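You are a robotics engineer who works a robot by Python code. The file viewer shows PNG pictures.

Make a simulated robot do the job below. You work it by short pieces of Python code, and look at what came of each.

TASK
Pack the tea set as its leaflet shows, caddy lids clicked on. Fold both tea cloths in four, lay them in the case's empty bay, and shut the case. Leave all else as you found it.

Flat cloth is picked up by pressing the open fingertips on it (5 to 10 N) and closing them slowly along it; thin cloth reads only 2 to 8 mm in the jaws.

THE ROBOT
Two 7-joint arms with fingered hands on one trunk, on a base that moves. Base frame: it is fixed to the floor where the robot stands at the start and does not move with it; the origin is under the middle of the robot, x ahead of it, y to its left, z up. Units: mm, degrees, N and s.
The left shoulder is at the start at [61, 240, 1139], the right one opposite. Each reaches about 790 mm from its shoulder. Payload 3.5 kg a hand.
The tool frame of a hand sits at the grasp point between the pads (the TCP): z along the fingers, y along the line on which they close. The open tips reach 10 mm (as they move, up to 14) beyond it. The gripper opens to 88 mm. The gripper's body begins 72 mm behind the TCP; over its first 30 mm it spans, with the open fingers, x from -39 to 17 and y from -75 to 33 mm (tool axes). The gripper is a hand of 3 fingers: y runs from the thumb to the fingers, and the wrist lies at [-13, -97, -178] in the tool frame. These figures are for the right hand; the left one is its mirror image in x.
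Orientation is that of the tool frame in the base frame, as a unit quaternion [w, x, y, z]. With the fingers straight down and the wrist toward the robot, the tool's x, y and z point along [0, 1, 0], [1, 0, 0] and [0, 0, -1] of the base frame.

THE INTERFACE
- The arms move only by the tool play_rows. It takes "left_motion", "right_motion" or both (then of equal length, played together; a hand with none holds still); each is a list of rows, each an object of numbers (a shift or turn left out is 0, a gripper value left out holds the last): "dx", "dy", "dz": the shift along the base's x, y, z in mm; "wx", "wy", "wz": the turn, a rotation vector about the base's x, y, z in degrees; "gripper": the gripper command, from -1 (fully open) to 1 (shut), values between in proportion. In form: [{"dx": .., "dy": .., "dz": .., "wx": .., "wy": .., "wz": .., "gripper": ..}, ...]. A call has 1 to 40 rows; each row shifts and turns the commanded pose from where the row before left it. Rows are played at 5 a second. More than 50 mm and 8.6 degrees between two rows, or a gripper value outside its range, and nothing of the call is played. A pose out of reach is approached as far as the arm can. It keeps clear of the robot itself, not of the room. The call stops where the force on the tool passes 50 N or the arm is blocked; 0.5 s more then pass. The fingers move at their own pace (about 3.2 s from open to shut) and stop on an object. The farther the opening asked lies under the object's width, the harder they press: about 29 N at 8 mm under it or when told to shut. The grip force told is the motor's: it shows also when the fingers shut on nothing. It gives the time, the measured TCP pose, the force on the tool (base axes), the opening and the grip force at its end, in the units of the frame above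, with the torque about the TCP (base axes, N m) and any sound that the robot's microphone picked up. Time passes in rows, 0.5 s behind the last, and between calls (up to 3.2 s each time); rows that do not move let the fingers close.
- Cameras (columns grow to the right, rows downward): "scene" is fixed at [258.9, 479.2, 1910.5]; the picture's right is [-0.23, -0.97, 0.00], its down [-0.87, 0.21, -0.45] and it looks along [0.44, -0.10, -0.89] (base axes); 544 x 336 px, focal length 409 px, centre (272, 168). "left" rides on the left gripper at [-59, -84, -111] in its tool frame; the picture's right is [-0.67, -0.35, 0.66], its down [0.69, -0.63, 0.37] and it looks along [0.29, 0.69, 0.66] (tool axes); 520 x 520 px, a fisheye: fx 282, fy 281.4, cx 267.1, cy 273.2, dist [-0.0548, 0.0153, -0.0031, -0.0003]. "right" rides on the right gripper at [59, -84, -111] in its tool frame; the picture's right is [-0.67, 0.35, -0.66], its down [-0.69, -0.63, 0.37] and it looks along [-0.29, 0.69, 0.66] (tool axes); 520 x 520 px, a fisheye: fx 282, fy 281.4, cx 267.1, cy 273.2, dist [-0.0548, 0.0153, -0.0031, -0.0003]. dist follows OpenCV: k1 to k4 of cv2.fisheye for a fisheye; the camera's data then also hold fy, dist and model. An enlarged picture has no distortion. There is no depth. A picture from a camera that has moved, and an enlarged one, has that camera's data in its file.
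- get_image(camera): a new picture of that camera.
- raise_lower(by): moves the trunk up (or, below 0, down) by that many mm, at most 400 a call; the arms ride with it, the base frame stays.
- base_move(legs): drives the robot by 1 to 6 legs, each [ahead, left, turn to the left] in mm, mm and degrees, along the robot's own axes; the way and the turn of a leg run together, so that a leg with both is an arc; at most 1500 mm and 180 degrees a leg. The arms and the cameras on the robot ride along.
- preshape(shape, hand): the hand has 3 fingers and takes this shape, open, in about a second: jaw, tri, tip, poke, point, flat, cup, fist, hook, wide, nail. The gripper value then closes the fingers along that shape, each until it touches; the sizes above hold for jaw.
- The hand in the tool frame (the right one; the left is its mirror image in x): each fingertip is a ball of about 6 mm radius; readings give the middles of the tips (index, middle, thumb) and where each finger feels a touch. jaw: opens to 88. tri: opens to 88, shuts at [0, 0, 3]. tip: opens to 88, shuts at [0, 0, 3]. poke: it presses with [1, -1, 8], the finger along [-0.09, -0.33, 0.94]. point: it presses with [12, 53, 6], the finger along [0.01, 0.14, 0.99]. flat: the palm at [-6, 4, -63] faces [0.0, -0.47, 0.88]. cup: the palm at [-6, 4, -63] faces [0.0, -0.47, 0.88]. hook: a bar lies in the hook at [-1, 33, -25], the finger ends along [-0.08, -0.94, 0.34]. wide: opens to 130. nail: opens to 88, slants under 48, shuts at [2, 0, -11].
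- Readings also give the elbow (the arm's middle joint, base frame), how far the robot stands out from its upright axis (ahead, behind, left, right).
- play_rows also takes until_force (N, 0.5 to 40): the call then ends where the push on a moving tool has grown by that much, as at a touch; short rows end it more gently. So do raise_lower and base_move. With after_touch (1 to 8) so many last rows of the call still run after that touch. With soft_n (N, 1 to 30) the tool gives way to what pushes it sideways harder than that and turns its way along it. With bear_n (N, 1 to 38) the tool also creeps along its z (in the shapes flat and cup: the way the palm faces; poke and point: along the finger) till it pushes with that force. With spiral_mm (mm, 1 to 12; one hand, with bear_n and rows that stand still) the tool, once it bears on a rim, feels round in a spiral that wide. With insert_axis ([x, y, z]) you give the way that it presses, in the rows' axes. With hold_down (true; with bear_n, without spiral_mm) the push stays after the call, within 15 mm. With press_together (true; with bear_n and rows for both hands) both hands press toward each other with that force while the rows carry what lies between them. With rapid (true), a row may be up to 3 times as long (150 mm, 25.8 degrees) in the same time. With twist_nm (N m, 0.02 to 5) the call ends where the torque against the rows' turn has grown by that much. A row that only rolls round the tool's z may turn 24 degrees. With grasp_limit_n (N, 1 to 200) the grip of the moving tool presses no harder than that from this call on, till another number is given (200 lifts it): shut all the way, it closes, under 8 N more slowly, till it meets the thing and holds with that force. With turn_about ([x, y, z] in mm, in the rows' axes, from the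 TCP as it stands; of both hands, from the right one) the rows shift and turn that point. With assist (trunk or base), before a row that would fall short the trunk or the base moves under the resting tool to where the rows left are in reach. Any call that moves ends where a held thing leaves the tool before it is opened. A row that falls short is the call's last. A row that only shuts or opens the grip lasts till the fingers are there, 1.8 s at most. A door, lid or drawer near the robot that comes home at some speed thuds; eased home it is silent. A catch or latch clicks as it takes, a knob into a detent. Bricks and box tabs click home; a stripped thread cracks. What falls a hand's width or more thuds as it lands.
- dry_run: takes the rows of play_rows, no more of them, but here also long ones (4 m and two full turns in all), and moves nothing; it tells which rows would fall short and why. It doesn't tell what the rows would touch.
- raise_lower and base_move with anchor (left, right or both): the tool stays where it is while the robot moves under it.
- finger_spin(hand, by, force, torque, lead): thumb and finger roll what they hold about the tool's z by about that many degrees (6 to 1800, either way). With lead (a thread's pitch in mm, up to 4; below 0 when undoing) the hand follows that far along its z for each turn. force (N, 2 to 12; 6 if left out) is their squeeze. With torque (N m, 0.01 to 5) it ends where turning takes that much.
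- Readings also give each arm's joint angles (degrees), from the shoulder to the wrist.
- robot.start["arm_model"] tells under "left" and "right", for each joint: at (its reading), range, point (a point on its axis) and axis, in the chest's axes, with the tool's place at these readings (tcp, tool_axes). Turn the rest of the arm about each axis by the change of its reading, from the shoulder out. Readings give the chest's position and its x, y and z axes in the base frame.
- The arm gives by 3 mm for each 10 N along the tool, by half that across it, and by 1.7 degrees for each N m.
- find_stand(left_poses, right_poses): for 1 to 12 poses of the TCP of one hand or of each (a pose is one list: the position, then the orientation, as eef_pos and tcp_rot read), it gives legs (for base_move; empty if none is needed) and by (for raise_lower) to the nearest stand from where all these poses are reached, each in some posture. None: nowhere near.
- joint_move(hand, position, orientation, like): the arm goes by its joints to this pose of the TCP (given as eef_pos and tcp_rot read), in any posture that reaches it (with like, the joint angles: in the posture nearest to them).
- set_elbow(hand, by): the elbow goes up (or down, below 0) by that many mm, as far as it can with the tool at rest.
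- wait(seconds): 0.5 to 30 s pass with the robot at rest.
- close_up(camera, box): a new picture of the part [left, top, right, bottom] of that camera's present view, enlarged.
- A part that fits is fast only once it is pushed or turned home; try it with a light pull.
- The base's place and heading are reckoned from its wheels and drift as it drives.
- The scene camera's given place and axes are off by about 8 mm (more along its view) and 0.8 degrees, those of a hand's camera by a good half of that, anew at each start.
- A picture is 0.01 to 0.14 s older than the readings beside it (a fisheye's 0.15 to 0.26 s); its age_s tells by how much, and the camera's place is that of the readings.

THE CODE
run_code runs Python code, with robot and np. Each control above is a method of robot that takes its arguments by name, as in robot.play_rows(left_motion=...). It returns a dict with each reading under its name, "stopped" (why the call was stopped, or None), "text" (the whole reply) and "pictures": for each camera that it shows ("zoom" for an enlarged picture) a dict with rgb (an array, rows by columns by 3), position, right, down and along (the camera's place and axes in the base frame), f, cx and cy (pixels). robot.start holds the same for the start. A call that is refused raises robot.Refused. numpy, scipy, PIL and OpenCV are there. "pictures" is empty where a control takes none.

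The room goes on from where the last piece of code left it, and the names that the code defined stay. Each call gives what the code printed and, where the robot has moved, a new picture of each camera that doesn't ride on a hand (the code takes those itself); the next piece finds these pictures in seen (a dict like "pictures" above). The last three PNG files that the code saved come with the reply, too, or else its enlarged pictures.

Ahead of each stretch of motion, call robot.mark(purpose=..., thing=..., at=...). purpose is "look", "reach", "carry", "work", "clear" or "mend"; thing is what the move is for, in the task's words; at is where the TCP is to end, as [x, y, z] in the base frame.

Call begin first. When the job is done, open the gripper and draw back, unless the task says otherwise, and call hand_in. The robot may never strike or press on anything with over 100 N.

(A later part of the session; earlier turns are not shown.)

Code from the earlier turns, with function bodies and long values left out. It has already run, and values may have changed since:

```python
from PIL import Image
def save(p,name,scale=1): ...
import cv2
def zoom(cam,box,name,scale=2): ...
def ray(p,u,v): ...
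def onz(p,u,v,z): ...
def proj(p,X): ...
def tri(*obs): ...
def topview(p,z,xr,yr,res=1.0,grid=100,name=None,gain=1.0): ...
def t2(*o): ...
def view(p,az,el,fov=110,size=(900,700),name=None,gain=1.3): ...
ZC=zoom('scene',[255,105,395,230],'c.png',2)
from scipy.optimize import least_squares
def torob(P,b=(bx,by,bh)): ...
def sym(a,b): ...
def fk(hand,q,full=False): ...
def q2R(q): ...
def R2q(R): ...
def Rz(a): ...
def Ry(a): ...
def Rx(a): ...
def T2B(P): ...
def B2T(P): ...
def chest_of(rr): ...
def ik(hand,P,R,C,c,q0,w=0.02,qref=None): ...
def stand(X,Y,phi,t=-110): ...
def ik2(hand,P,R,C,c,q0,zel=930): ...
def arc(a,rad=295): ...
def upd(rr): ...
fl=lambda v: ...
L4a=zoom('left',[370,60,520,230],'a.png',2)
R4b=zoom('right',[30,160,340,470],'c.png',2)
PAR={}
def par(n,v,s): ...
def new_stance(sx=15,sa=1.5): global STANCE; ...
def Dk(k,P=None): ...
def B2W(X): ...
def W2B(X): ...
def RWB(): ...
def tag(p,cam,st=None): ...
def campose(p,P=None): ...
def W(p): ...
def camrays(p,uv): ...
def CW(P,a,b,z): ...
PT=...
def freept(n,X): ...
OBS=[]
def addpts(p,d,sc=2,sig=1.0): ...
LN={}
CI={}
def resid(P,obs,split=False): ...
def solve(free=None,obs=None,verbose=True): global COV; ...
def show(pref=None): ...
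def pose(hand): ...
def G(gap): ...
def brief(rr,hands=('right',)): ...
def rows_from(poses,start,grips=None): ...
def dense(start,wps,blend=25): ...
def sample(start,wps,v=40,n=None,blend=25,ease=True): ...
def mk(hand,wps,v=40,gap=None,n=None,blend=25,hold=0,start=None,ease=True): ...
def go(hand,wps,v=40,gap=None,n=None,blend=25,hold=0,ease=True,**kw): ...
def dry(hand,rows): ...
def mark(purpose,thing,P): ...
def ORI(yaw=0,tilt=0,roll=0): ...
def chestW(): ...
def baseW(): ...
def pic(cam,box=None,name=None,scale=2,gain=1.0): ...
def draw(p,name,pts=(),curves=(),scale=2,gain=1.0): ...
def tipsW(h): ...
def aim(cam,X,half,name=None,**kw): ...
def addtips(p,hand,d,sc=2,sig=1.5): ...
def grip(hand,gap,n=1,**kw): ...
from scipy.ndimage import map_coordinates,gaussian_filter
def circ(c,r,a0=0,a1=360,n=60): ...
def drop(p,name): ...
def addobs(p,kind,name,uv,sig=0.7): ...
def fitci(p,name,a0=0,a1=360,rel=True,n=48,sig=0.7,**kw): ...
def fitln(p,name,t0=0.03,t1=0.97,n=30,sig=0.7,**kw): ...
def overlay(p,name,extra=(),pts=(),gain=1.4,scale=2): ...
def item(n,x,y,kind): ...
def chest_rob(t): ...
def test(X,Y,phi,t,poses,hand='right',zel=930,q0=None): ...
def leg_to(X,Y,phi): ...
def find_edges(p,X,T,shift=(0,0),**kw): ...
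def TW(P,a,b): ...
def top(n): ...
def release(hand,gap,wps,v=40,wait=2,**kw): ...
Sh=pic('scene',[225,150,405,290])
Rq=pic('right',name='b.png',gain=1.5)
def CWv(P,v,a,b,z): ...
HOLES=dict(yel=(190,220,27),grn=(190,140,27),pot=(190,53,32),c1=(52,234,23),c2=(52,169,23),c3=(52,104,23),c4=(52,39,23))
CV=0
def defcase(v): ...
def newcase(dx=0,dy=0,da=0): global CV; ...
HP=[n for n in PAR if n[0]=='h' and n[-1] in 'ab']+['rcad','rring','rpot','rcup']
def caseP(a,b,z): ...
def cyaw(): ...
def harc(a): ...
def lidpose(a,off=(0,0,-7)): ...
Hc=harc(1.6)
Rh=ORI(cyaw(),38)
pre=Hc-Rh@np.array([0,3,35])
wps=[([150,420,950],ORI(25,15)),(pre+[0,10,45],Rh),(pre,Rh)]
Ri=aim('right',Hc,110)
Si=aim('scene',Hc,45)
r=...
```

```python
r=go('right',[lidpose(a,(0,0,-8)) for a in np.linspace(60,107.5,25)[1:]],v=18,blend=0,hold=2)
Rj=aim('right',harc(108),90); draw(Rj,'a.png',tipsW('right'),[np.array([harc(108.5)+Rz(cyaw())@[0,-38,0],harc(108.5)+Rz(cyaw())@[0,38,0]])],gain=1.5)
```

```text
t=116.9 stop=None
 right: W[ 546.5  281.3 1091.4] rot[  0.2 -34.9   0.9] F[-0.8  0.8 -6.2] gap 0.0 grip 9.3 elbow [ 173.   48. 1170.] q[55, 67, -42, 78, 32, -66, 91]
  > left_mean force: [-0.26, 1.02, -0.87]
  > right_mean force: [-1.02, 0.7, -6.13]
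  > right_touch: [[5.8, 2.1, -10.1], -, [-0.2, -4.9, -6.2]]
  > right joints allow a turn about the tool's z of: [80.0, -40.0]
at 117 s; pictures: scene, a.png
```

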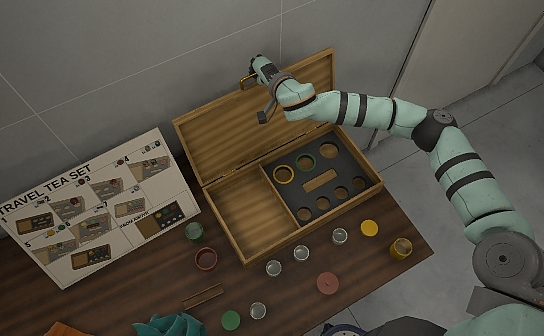

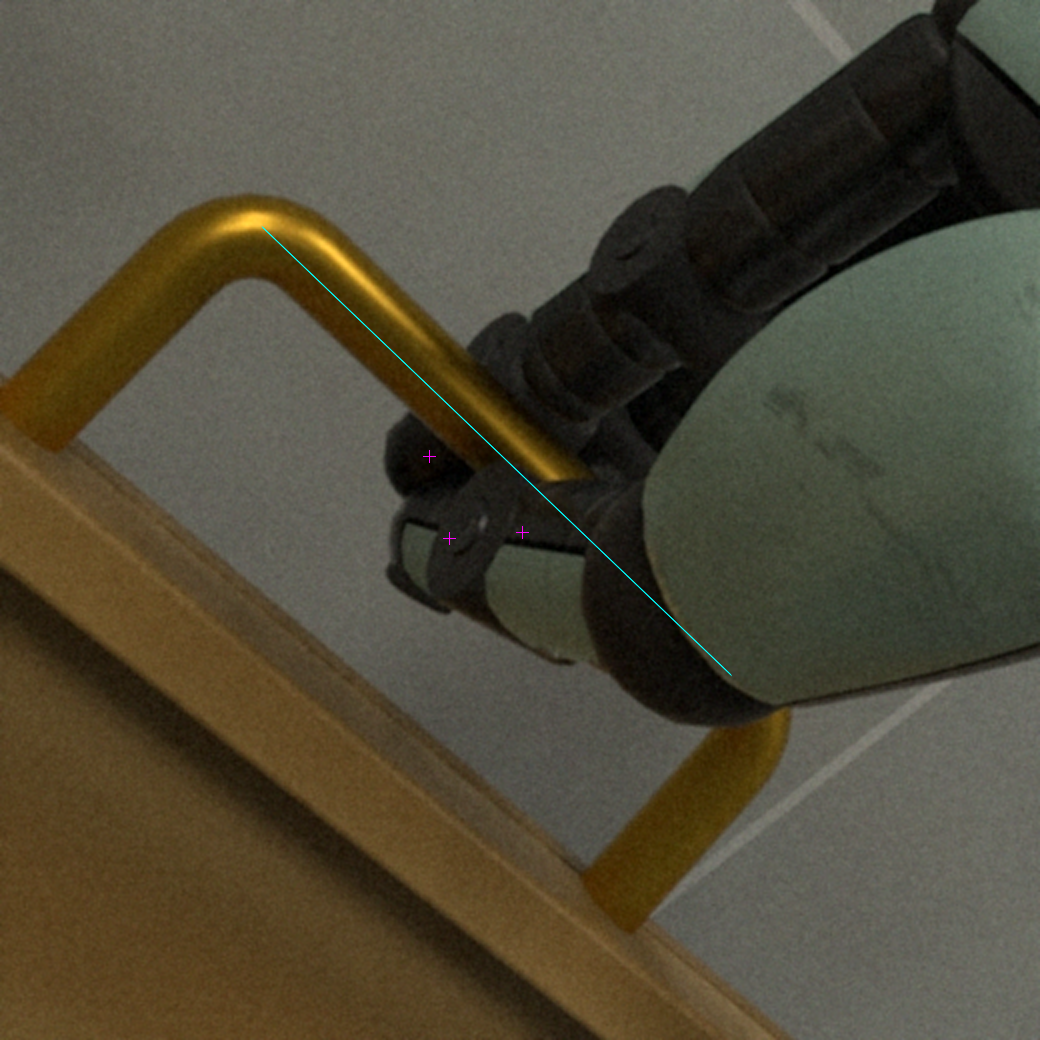

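```python
p,R=pose('right'); p0=p+[2.5,0,-1]
mark('clear',"case lid's handle",[330,480,1030])
rows=mk('right',[(p0,R)],n=2,gap=22,hold=3,ease=False)
rows+=mk('right',[(p0-R[:,2]*45,R),([430,360,1110],ORI(15,20)),([300,520,1000],ORI(38))],v=42,blend=15,start=(p0,R))
rows[9]['gripper']=G(76)
brief(robot.play_rows(right_motion=rows))
def chest_rob(t):
    ts=[-110,-40,0,67,200]
    return Ry(np.interp(t,ts,[18,11.4,8.5,4.5,0])), np.array([np.interp(t,ts,[68,30.3,18,-4.4,-25]),4,np.interp(t,ts,[1021,1101.6,1143,1211,1343])])
H=lambda n:CI[f'h{n}@{CV}'](PAR)[0]
b=baseW(); print(b)
poses=[('pot',(275,585,790),ORI(40)),('hpot',H('pot')+[0,0,15],ORI(45)),('plid',(64,330,775),ORI(0)),('plid',(64,330,775),ORI(45)),('ycad',(40,105,797),ORI(45)),('ycad',(40,105,797),ORI(90)),('ylid',(135,140,775),ORI(45)),('hyel',H('yel')+[0,0,25],ORI(45)),('gcad',(358,582,797),ORI(40)),('glid',(105,603,775),ORI(50)),('scoop',(197,635,770),ORI(0)),('slot',caseP(118,138,785),ORI(0)),('cup1',(155,235,785),ORI(60)),('cup2',(166,350,785),ORI(60)),('hc4',H('c4')+[0,0,12],ORI(45)),('hc1',H('c1')+[0,0,12],ORI(45))]
test(b[0],b[1],b[2],10,poses,zel=960)
```

```text
t=121.3 stop=None
 right: W[ 300.4  519.7 1001.1] rot[ 0.  -0.1 37.9] F[-0.6 -1.  -0.8] gap 76.8 grip 0.0 elbow [ 181.  167. 1146.] q[66, 46, -51, 88, 72, -87, 75]
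  > right joints allow a turn about the tool's z of: [80.0, -100.0]
[-289.00110833  298.88905649   35.53967844]
stand -289.0011083270385 298.8890564887502 35.539678437184136 10 [-105.  146. 1167.]
   pot [61, 29, -56, 71, 50, -71, 72] 0.0 [ 152.  234. 1004.]
   hpot [10, 81, -24, 77, 113, -37, -19] 0.0 [ 100.  -76. 1088.]
   plid [25, 43, -64, 136, 61, -152, 170] 0.0 [ 85.  56. 927.]
   plid [11, 55, -50, 141, 28, -90, 90] 0.0 [ 62. -29. 960.]
   ycad [-64, 102, -11, 142, -38, -46, 133] 5.2 [  42. -119. 1214.]
   ycad [-9, 115, -62, 137, 71, 20, -37] 0.0 [  78.  -81. 1247.]
   ylid [-23, 100, -32, 134, -11, -35, 111] 0.0 [  65. -110. 1183.]
   hyel [34, 71, -39, 85, 80, -46, 23] 0.0 [ 148.   -6. 1061.]
   gcad [67, 26, -53, 48, 57, -58, 50] 0.0 [ 155.  264. 1030.]
   glid [54, 22, -63, 92, 43, -86, 87] 0.0 [119. 241. 963.]
   scoop [68, 6, -62, 52, 50, -101, 128] 0.0 [  83.  341. 1006.]
   slot [17, 80, -37, 109, 48, -70, 107] 0.0 [ 113.  -61. 1081.]
   cup1 [-3, 85, -32, 132, 37, -38, 56] 0.0 [  75. -101. 1105.]
   cup2 [17, 61, -36, 125, 49, -65, 53] 0.0 [ 97. -24. 992.]
   hc4 [18, 108, -68, 111, 111, 8, -22] 0.0 [  89.  -84. 1216.]
   hc1 [20, 77, -39, 116, 50, -50, 61] 0.0 [ 117.  -52. 1069.]
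at 121 s; pictures: scene
```

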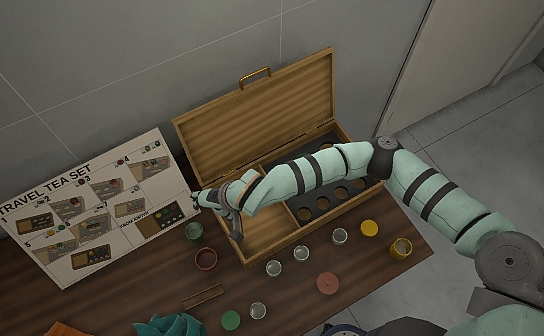

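```python
test(b[0],b[1],b[2],67,[('pot',(275,585,790),ORI(40)),('hpot',H('pot')+[0,0,15],ORI(45)),('hpot',H('pot')+[0,0,15],ORI(35)),('plid',(64,330,775),ORI(30)),('plid',(64,330,775),ORI(50))]+[('ycad%d'%y,(40,105,797),ORI(y)) for y in (-30,0,30,60)],zel=960)
item('pot2',275,585,'pot');item('gcad2',358,582,'cad');item('glid2',105,603,'lid');item('ycad',40,105,'cad');item('ylid',135,140,'lid');item('plid',64,330,'pl')
for n,(x,y) in dict(cup1=(155,235),cup2=(166,351),cup3=(168,437),cup4=(93,527)).items(): item(n,x,y,'cup')
for n in ('glid2','ylid'): CI[n+'_b']=lambda P,n=n:(np.array([P[n+'x'],P[n+'y'],P['zt']+P['plugH']]),P['lidR'])
par('plH',12,10)
SI={}
for n in ('pot2','gcad2','glid2','ycad','ylid','plid','cup1','cup2','cup3','cup4'):
    SI[n]=aim('scene',top(n),26)
def montage(ps,name,extra=None,cols=3,gain=1.4,scale=1):
    ims=[]
    for i,p in enumerate(ps):
        overlay(p,'tmp_.jpg',extra[i] if extra else (),gain=gain,scale=scale); ims.append(np.array(Image.open('tmp_.jpg')))
    while len(ims)%cols: ims.append(ims[0]*0)
    Image.fromarray(np.vstack([np.hstack(ims[i:i+cols]) for i in range(0,len(ims),cols)])).save(name)
for it in range(3):
    for n,p in SI.items():
        fitci(p,n,srch=[10,5,3][it],near=0.6,thr=5); solve([n+'x',n+'y'],[o for o in OBS if o[0] is p],False)
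    solve([n+a for n in SI for a in 'xy']+['cupR','plR'],[o for o in OBS if o[2] in SI],False)
show(tuple(SI)+('cupR','plR'))
montage(list(SI.values()),'a.png',cols=3)
```

```text
stand -289.0011083270385 298.8890564887502 35.539678437184136 67 [-121.  135. 1227.]
   pot [58, 20, -59, 52, 45, -55, 63] 0.0 [ 114.  256. 1053.]
   hpot [19, 73, -39, 64, 119, -33, -31] 0.0 [ 104.  -52. 1112.]
   hpot [18, 74, -40, 69, 99, -27, -5] 0.0 [ 101.  -58. 1117.]
   plid [4, 43, -50, 127, 18, -92, 97] 0.0 [  4. -16. 973.]
   plid [5, 50, -50, 127, 21, -72, 75] 0.0 [  26.  -36. 1000.]
   ycad-30 [-31, 51, -29, 141, 23, -117, 150] 0.0 [-108. -131. 1043.]
   ycad0 [-29, 73, -41, 141, 5, -88, 137] 0.0 [ -35. -153. 1123.]
   ycad30 [-29, 87, -45, 138, -17, -58, 123] 0.0 [   4. -149. 1182.]
   ycad60 [-21, 96, -53, 132, -42, -32, 117] 0.0 [  36. -132. 1220.]
cupR=19.91±0.15  plR=29.82±0.30  pot2x=273.06±0.41  pot2y=586.22±0.41  gcad2x=358.76±0.43  gcad2y=582.73±0.42  glid2x=103.35±0.41  glid2y=600.28±0.41  ycadx=39.86±0.42  ycady=104.13±0.49  ylidx=131.99±0.45  ylidy=139.96±0.45  plidx=60.19±0.42  plidy=327.32±0.42  cup1x=153.19±0.44  cup1y=232.38±0.43  cup2x=163.80±0.42  cup2y=350.89±0.42  cup3x=164.78±0.40  cup3y=437.74±0.43  cup4x=89.73±0.42  cup4y=527.70±0.39
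at 121 s; pictures: a.png
```

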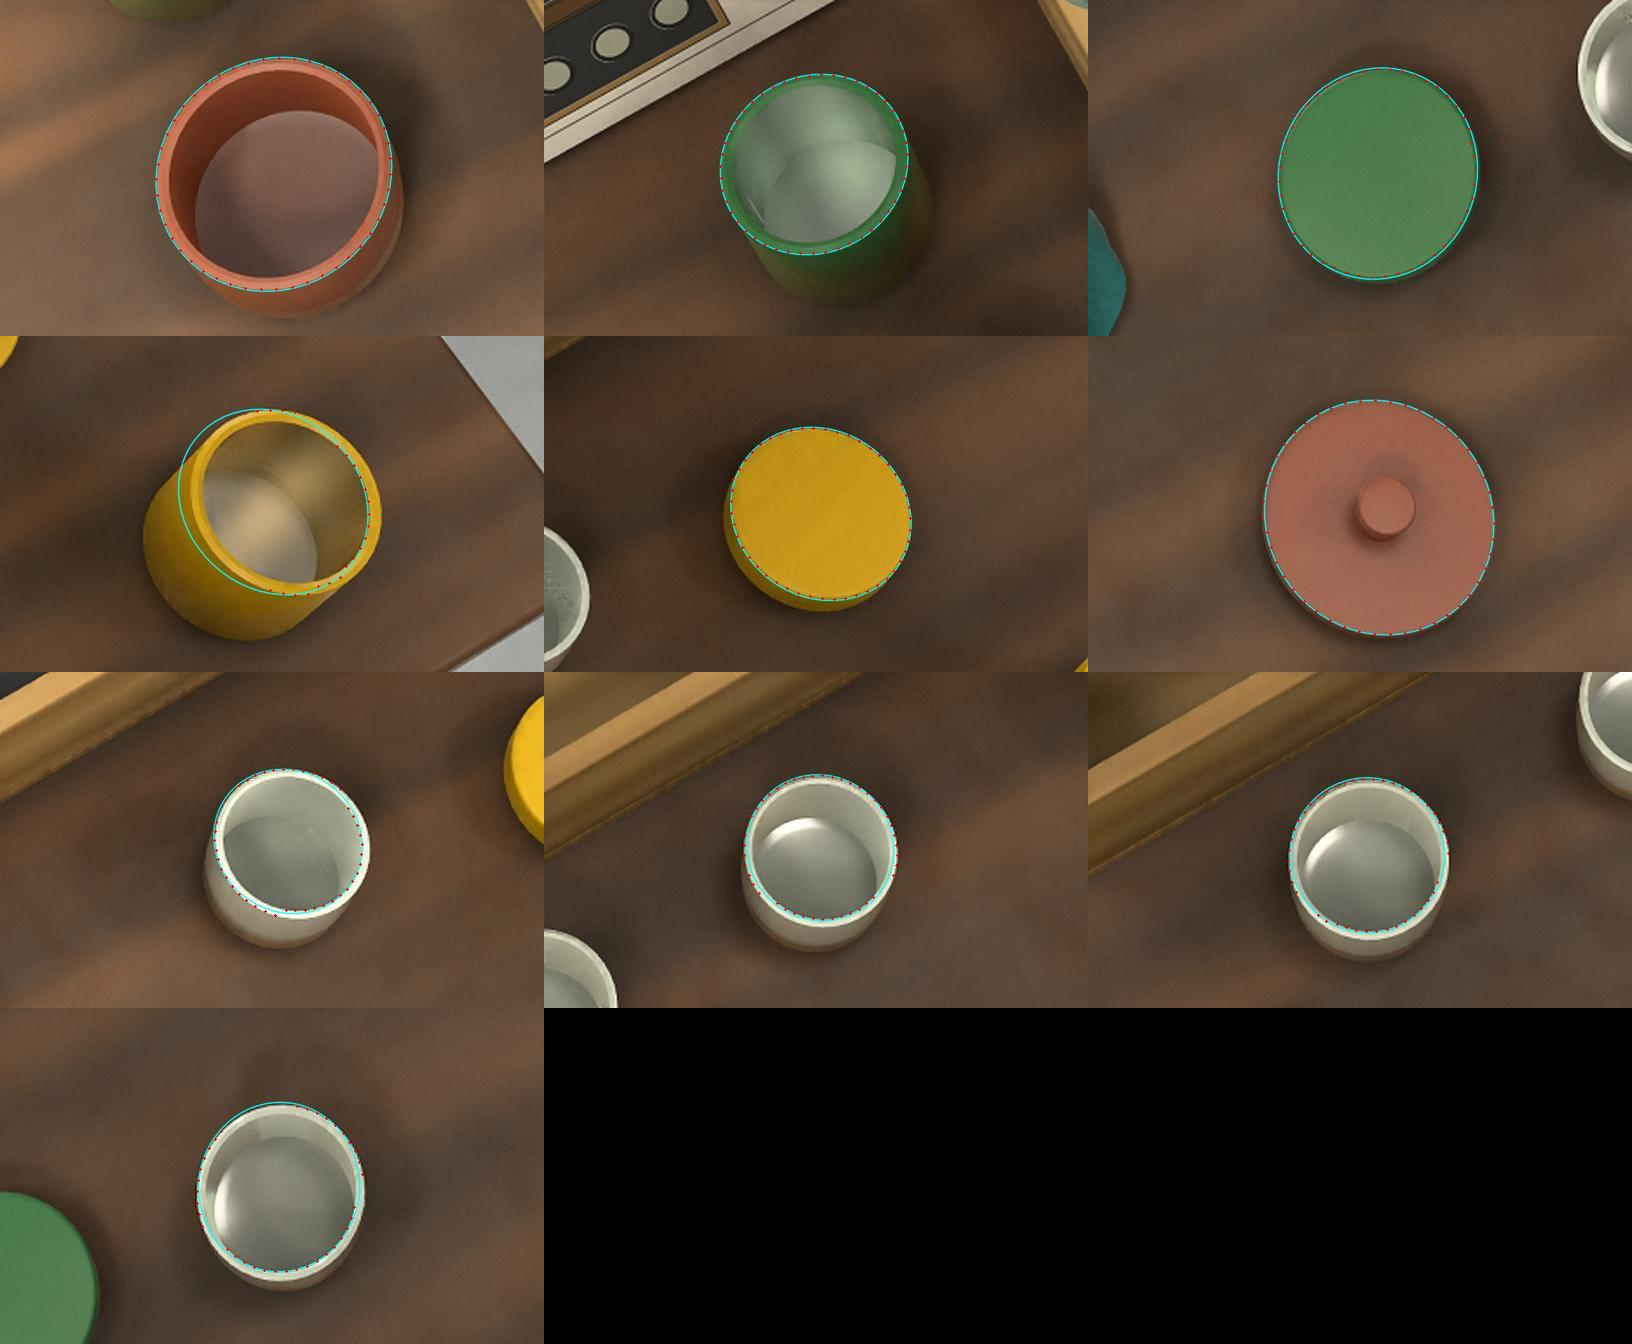

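```python
def find_edges(p,X,T,srch=4,thr=3.0,sm=0.8,near=0.0,pol=0,shift=(0,0),feat=None):
    w=W(p); uv=proj(w,X); t=proj(w,X+T*0.2)-uv; uv=uv+shift; t/=np.linalg.norm(t,axis=1)[:,None]; nr=np.stack([t[:,1],-t[:,0]],1)
    im=np.asarray(p['rgb']).astype(float)
    if feat is not None: im=feat(im)[...,None]
    im=gaussian_filter(im,(sm,sm,0)); H_,Wd=im.shape[:2]; s=np.arange(-srch-1,srch+1.01,0.25); out=[];idx=[]
    mask=p.get('mask')
    for i in range(len(X)):
        if not(srch+3<uv[i,0]<Wd-srch-4 and srch+3<uv[i,1]<H_-srch-4): continue
        if mask is not None and mask[int(uv[i,1]),int(uv[i,0])]: continue
        pr=0
        for k in (-1.5,0,1.5):
            q=uv[i]+k*t[i]+s[:,None]*nr[i]
            pr=pr+np.stack([map_coordinates(im[...,c],[q[:,1],q[:,0]],order=1) for c in range(im.shape[2])],1)/3
        d=pr[4:]-pr[:-4]; g=np.linalg.norm(d,axis=1)
        if pol: g=g*(pol*d.sum(1)>0)
        ss=s[2:-2]; gw=g*np.exp(-near*(ss/srch)**2); j=int(np.argmax(gw))
        if j<2 or j>len(g)-3 or g[j]<thr: continue
        lo=j;hi=j
        while lo>0 and g[lo-1]>0.7*g[j] and j-lo<6: lo-=1
        while hi<len(g)-1 and g[hi+1]>0.7*g[j] and hi-j<6: hi+=1
        ww=g[lo:hi+1]-0.7*g[j]+1e-6; out.append(uv[i]+nr[i]*(ww@ss[lo:hi+1]/ww.sum())); idx.append(i)
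    return np.array(out).reshape(-1,2),idx
def obs_of(*ps): return [o for o in OBS if any(o[0] is p for p in ps)]
PAR['cupR']=20.7
for it in range(3):
    for n,p in SI.items():
        if n=='ycad' or 'cup' in n or it==0: fitci(p,n,srch=[12,5,3][it],near=0.3,thr=4,pol=1); solve([n+'x',n+'y'],obs_of(p),False)
    solve([n+a for n in SI for a in 'xy']+['cupR','plR'],[o for o in OBS if o[2] in SI],False)
show(tuple(SI)+('cupR','plR'))
montage([SI[n] for n in ('ycad','cup1','cup2','cup3','cup4','pot2')],'a.png',cols=3)
Sk=pic('scene',[190,100,400,280]); overlay(Sk,'b.png',[n+'@1' for n in ('cF','cL','cB','cR','ryel','rgrn','hpot','hc1','hc2','hc3','hc4','sF','sB','sL','sR')])
```

```text
cupR=20.63±0.15  plR=29.87±0.30  pot2x=273.06±0.41  pot2y=586.22±0.41  gcad2x=359.26±0.45  gcad2y=583.08±0.43  glid2x=103.40±0.41  glid2y=600.19±0.41  ycadx=38.12±0.44  ycady=101.31±0.45  ylidx=131.95±0.45  ylidy=139.96±0.45  plidx=60.18±0.42  plidy=327.42±0.42  cup1x=151.99±0.43  cup1y=231.73±0.43  cup2x=162.83±0.41  cup2y=351.27±0.41  cup3x=163.61±0.41  cup3y=437.96±0.41  cup4x=88.30±0.39  cup4y=528.00±0.40
at 121 s; pictures: a.png, b.png
```

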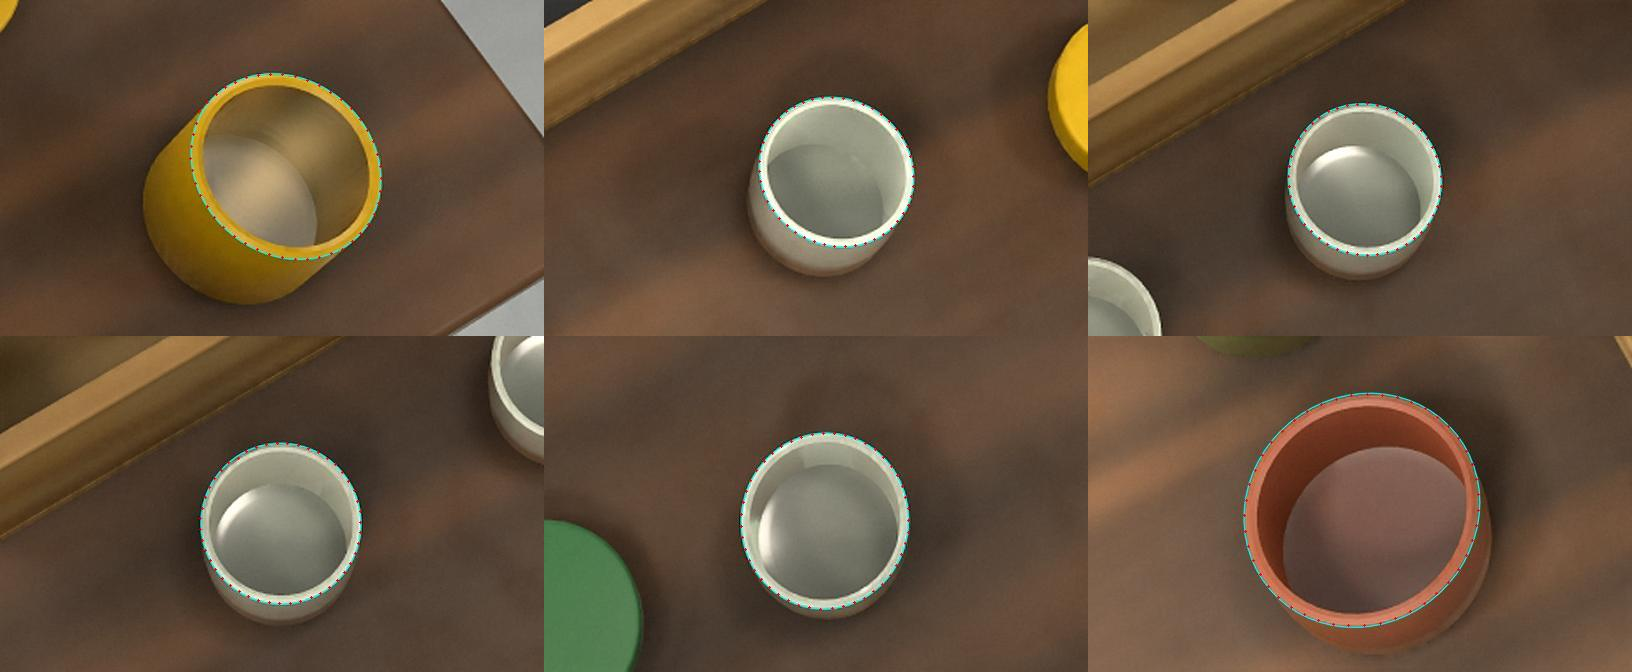

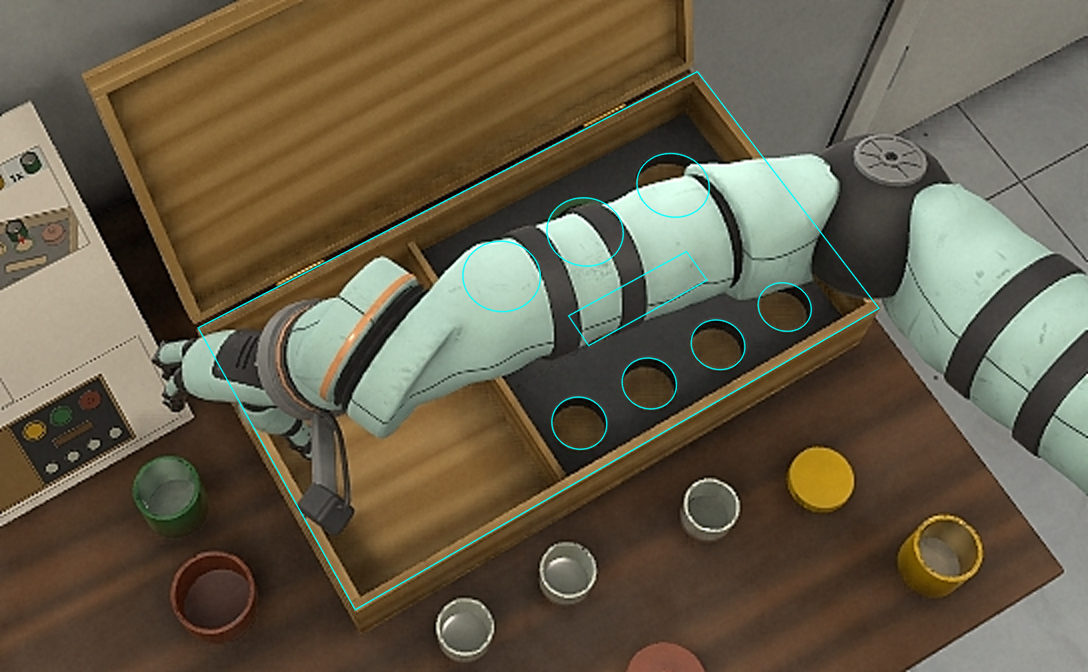

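```python
def measure(p,cname,arcs=((-40,230),),pol=1,srch=(8,4,3),thr=4,free_z=False,free_r=False,keep=None,z=None,c0=None,near=0.3,**kw):
    c,rad=CI[cname](PAR); c=np.array(c if c0 is None else c0,float)
    if z is not None: c[2]=z
    o=campose(p)[0]; az=np.degrees(np.arctan2(c[1]-o[1],c[0]-o[0]))
    for s in srch:
        X=np.vstack([circ(c,rad,az+a0,az+a1,max(6,int((a1-a0)/5))) for a0,a1 in arcs]); T=np.cross([0,0,1],X-c)/rad
        uv,_=find_edges(p,X,T,srch=s,pol=pol,thr=thr,near=near,**kw); kw.pop('shift',None)
        d=np.array([ray(W(p),u,v)[1] for u,v in uv])
        def f(x):
            zz=x[2] if free_z else c[2]; rr=x[2] if free_r else rad
            Y=o+d*((zz-o[2])/d[:,2])[:,None]; return np.hypot(Y[:,0]-x[0],Y[:,1]-x[1])-rr
        x0=list(c[:2])+([c[2]] if free_z else [rad] if free_r else [])
        s_=least_squares(f,x0,loss='cauchy',f_scale=0.25); c[:2]=s_.x[:2]
        if free_z: c[2]=s_.x[2]
        if free_r: rad=s_.x[2]
    good=np.abs(s_.fun)<0.7
    p.setdefault('meas',[]).append((c.copy(),rad,uv[good]))
    if keep: drop(p,cname); addobs(p,'ci',cname,uv[good])
    print(f'{cname}: {c.round(2)} r={rad:.2f} n={good.sum()}/{len(uv)} rms={np.sqrt(np.mean(s_.fun[good]**2)):.2f}  vs model {(c-CI[cname](PAR)[0]).round(2)}')
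    return c
def showm(p,name,gain=1.7,curves=(),pts=(),scale=2):
    draw(p,name,pts,[circ(c,rad) for c,rad,_ in p.get('meas',[])]+list(curves),scale,gain); im=np.array(Image.open(name))
    for _,_,uv in p.get('meas',[]):
        for u,v in uv: cv2.circle(im,(int(round((u+.5)*scale-.5)),int(round((v+.5)*scale-.5))),1,(255,0,0),-1)
    Image.fromarray(im).save(name)
Pp=top('pot2'); Rp=ORI(40)
mark('reach','pot',Pp-[0,0,12])
r=go('right',[(Pp+[0,-8,100],Rp),(Pp+[0,0,30],Rp)],v=35,hold=1)
Pa=aim('right',Pp,90); c=measure(Pa,'pot2',keep=True); measure(Pa,'pot2',free_z=True); showm(Pa,'a.png')
```

```text
t=123.4 stop=None
 right: W[273.1 585.5 832.2] rot[ 0.  0. 40.] F[-0.9 -1.1 -1.2] gap 76.8 grip 0.0 elbow [ 131.  240. 1070.] q[60, 25, -59, 62, 50, -64, 68]
  > right joints allow a turn about the tool's z of: [60.0, -60.0]
pot2: [270.85 584.26 802.37] r=30.30 n=54/54 rms=0.18  vs model [-2.22 -1.96  0.  ]
pot2: [271.28 584.42 801.64] r=30.30 n=54/54 rms=0.10  vs model [-1.78 -1.8  -0.73]
at 123 s; pictures: scene, a.png
```

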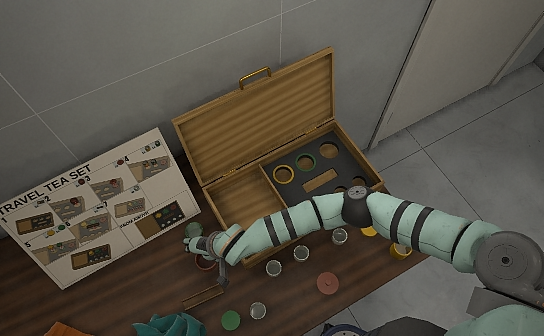

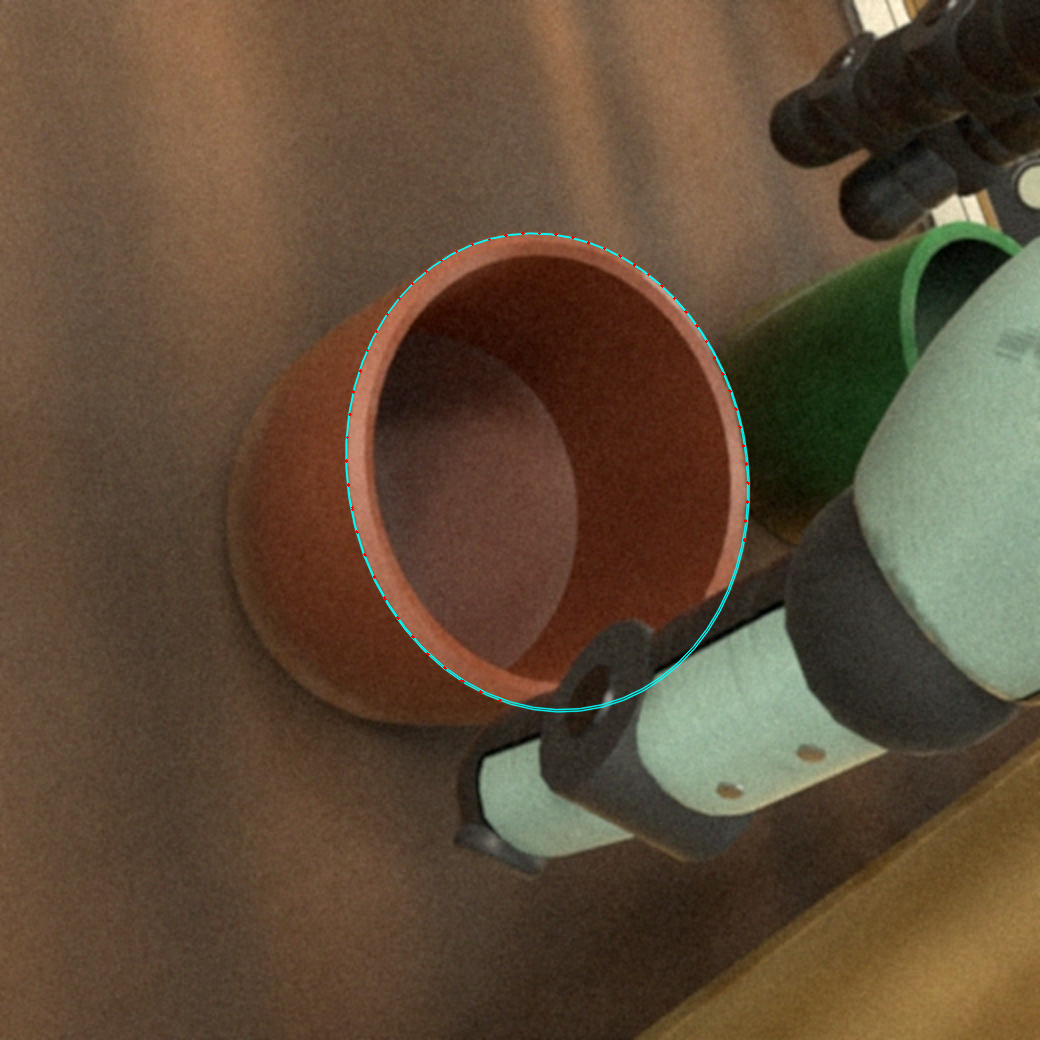

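```python
def take(c,R,depth,force=12,gap=None):
    P=c+R@[1,1,0]
    r=go('right',[(np.r_[P[:2],c[2]+12],R),(P-[0,0,depth],R)],v=15,blend=5,until_force=7,gap=gap)
    if r['stopped']: return False
    grip('right',0,n=2,grasp_limit_n=force); return True
c=np.array([271.2,584.4,802.0])
if take(c,Rp,11):
    Pb=aim('right',c,100); c2=measure(Pb,'pot2',arcs=((0,215),),c0=c,srch=(10,4,3)); showm(Pb,'a.png')
    p,R=pose('right'); inh=R.T@(c2-p); zg=p[2]; print('in hand',inh)
    Hp=H('pot'); Ry_=ORI(45); T=np.r_[(Hp-Ry_@inh)[:2],zg+(PAR['zf']-PAR['zt'])+25]
    mark('carry','pot (into its hole)',T-[0,0,40])
    wps=[(p+[0,0,60],R),(p+[5,-15,105],R),(T+[-25,30,60],Ry_),(T+[0,0,30],Ry_),(T,Ry_)]
    rows=mk('right',wps,v=40,blend=20); dry('right',rows)
```

```text
t=125.4 stop=None
 right: W[271.6 586.2 790.9] rot[ 0.  0. 40.] F[-1.  -0.1 -1.1] gap 76.8 grip 0.1 elbow [ 116.  252. 1055.] q[58, 21, -60, 54, 46, -56, 66]
  > right joints allow a turn about the tool's z of: [50.0, -20.0]
t=127.6 stop=None
 right: W[271.7 586.2 790.9] rot[ 0.  0. 40.] F[-0.9 -0.1 -1.1] gap 51.2 grip 12.3 elbow [ 116.  252. 1055.] q[58, 21, -60, 54, 46, -56, 66]
  > left_mean force: [-0.11, 1.54, -1.83]
  > right_mean force: [-0.86, -0.32, -1.07]
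  > right_touch: [[5.0, 27.9, 3.7], [-7.8, 28.2, 2.3], [-0.7, -29.2, 3.0]]
  > right joints allow a turn about the tool's z of: [50.0, -20.0]
pot2: [272.69 585.86 802.  ] r=30.30 n=41/41 rms=0.10  vs model [-0.37 -0.36 -0.37]
in hand [ -0.85847326   0.56604021 -11.1       ]
every row is in reach
right fingertips at the last pose, as now bent (base frame): [[835.0, 141.0, 835.0], [847.0, 132.0, 835.0], [805.0, 83.0, 836.0]]
at 128 s; pictures: scene, a.png
```

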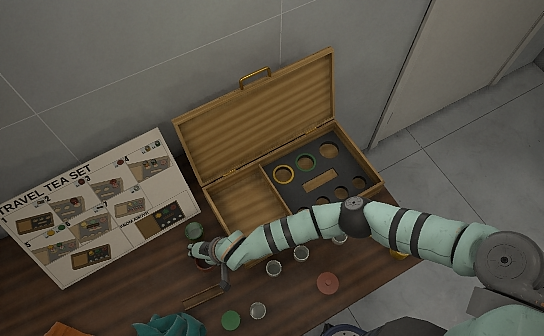

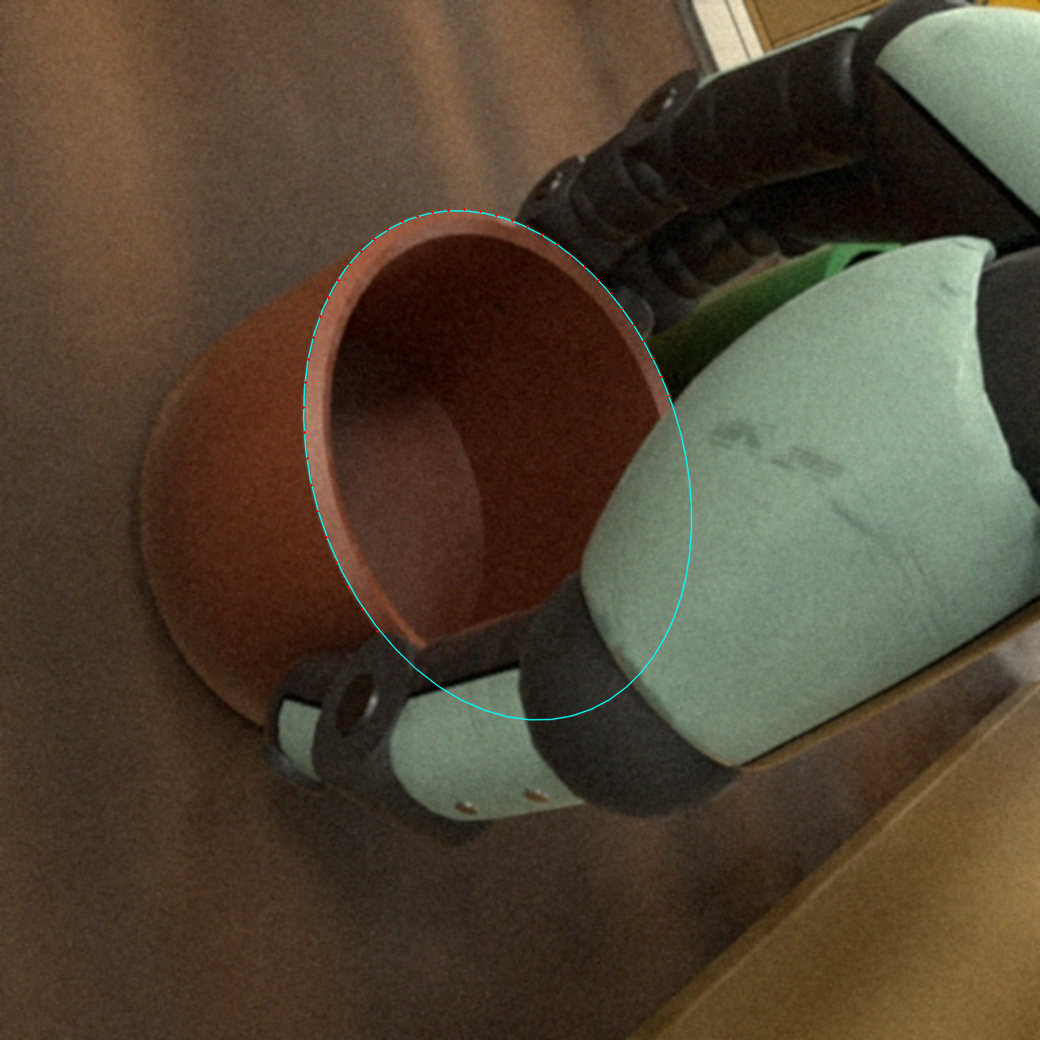

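```python
r=go('right',wps,v=40,blend=20,hold=1)
Pc=aim('right',Hp+[0,0,25],120); p,R=pose('right')
c3=measure(Pc,'pot2',arcs=((0,215),),c0=p+R@inh,srch=(6,3)); print('in hand',R.T@(c3-p))
ch=measure(Pc,'hpot@1',arcs=((70,290),),pol=0,srch=(8,4,3),thr=2)
showm(Pc,'a.png',gain=2.2,curves=[circ(*CI['rgrn@1'](PAR)),circ(*CI['ryel@1'](PAR))])
```

```text
t=132.5 stop=None
 right: W[401.2 103.2 838.1] rot[-0.   0.1 45.2] F[-0.2  0.2 -1.6] gap 50.8 grip 11.8 elbow [ 103.  -67. 1151.] q[20, 80, -41, 72, 120, -33, -25]
  > right_touch: [[4.2, 27.5, 3.2], [-7.7, 27.8, 3.3], [-0.1, -30.2, 2.3]]
  > right joints allow a turn about the tool's z of: [0.0, -50.0]
pot2: [402.47 102.8  849.2 ] r=30.30 n=35/37 rms=0.25  vs model [ 129.41 -483.42   46.83]
in hand [ -1.20013456   0.58628094 -11.09985179]
hpot@1: [399.65 107.45 780.13] r=30.32 n=34/44 rms=0.33  vs model [-2.35  3.85  0.  ]
at 133 s; pictures: scene, a.png
```

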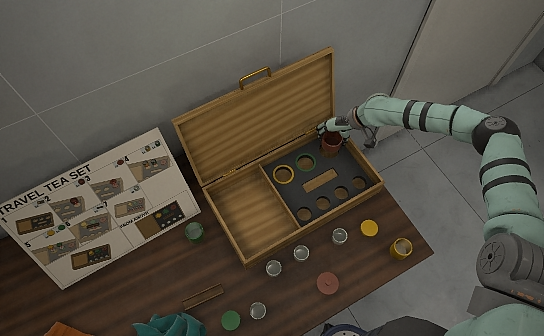

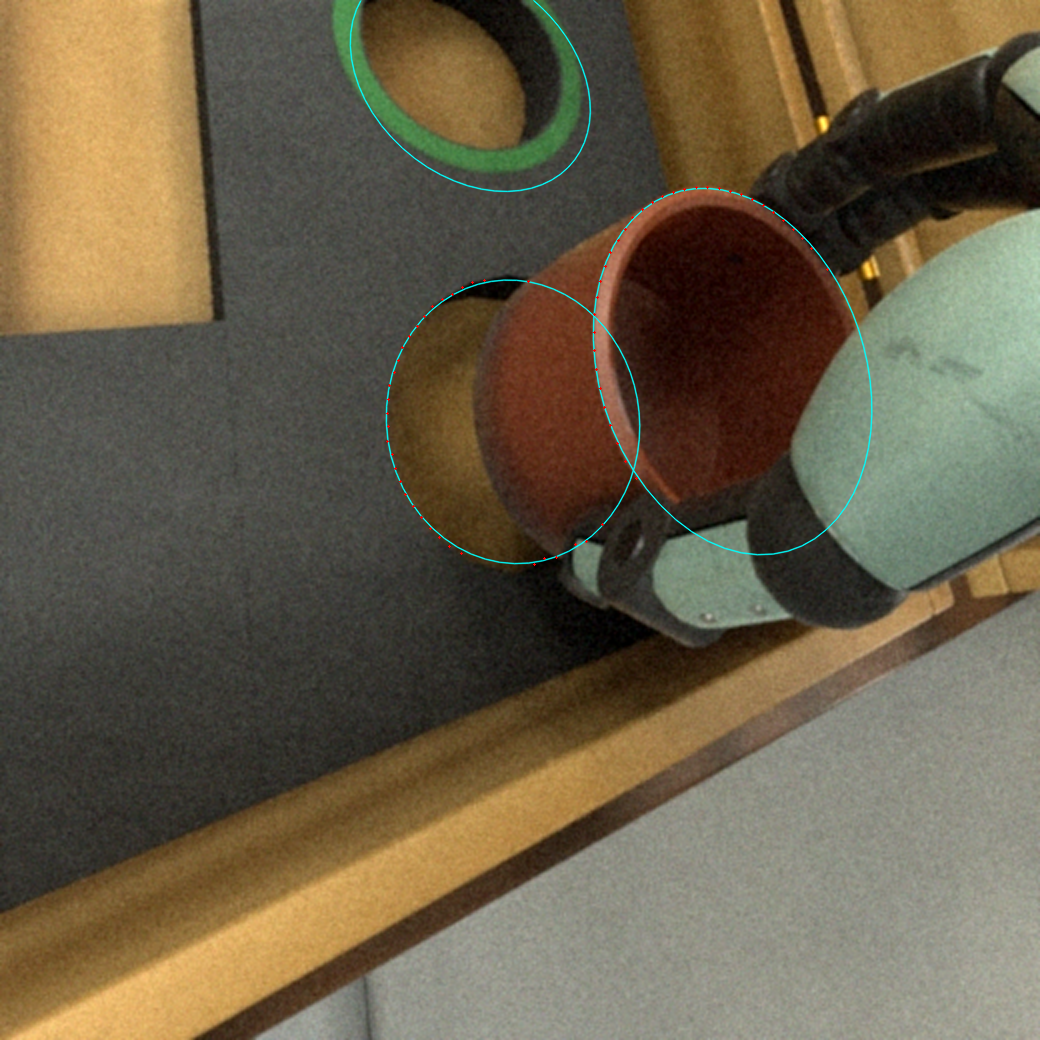

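```python
Pd=aim('right',(H('grn')+H('yel'))/2,70); Pe=aim('right',(H('c3')+H('c2'))/2,110); Pf=aim('right',Hp,65)
Sl=pic('scene',[262,112,392,232])
for it in range(2):
    for n in ('yel','grn'): fitci(Sl,'r'+n+'@1',srch=3,pol=1);fitci(Sl,'h'+n+'@1',srch=2.5,pol=-1)
    for n in ('c1','c2','c3','c4'): fitci(Sl,'h'+n+'@1',srch=3,thr=2,near=0.3)
    solve(['cx1','cy1','ca1'])
show(('cx','cy','ca'))
cg=measure(Pd,'rgrn@1',arcs=((0,355),),c0=H('grn')+[-2.3,3.8,0.3],srch=(6,3)); cy_=measure(Pd,'ryel@1',arcs=((0,355),),c0=H('yel')+[-2.3,3.8,0.3],srch=(6,3))
measure(Pd,'hgrn@1',arcs=((0,355),),c0=cg,srch=(4,3),pol=-1,free_r=True);measure(Pd,'rgrn@1',arcs=((0,355),),c0=cg,srch=(4,3),free_r=True)
for n in ('c1','c2','c3','c4'):
    try: measure(Pe,'h'+n+'@1',arcs=((0,355),),c0=H(n)+[-2.3,3.8,0],srch=(6,3),pol=0,thr=2,free_r=True)
    except Exception as e: print(n,e)
measure(Pf,'hpot@1',arcs=((75,275),),c0=ch,pol=0,srch=(8,4),thr=2,free_r=True,sm=1.5)
showm(Pd,'a.png',2.2);showm(Pe,'b.png',2.2);showm(Pf,'c.png',2.4)
```

```text
rms 0.57
rms 0.57
cx=221.63±0.00  cy=47.25±0.00  ca=0.12±0.00  cadR=24.71±0.00  cadH=48.70±0.00  cx1=214.50±0.31  cy1=43.93±0.23  ca1=1.21±0.08
rgrn@1: [397.36 197.6  780.43] r=31.51 n=39/45 rms=0.28  vs model [-2.56  5.87  0.  ]
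ryel@1: [395.48 278.11 780.43] r=31.51 n=39/51 rms=0.23  vs model [-2.65  5.9   0.  ]
hgrn@1: [397.47 196.1  780.43] r=26.11 n=70/71 rms=0.25  vs model [-2.45  4.37  0.3 ]
rgrn@1: [397.87 196.68 780.43] r=32.29 n=65/65 rms=0.16  vs model [-2.05  4.96  0.  ]
hc1@1: [251.59 289.55 780.13] r=22.22 n=71/71 rms=0.21  vs model [-8.26  7.51  0.  ]
hc2@1: [253.98 222.09 780.13] r=22.30 n=71/71 rms=0.17  vs model [-7.36  5.39  0.  ]
hc3@1: [256.33 154.41 780.13] r=22.33 n=71/71 rms=0.14  vs model [-6.27  3.42  0.  ]
c4 too many indices for array: array is 1-dimensional, but 2 were indexed
hpot@1: [401.32 107.   780.13] r=31.72 n=36/36 rms=0.15  vs model [-0.42  2.78  0.  ]
at 133 s; pictures: a.png, b.png, c.png
```

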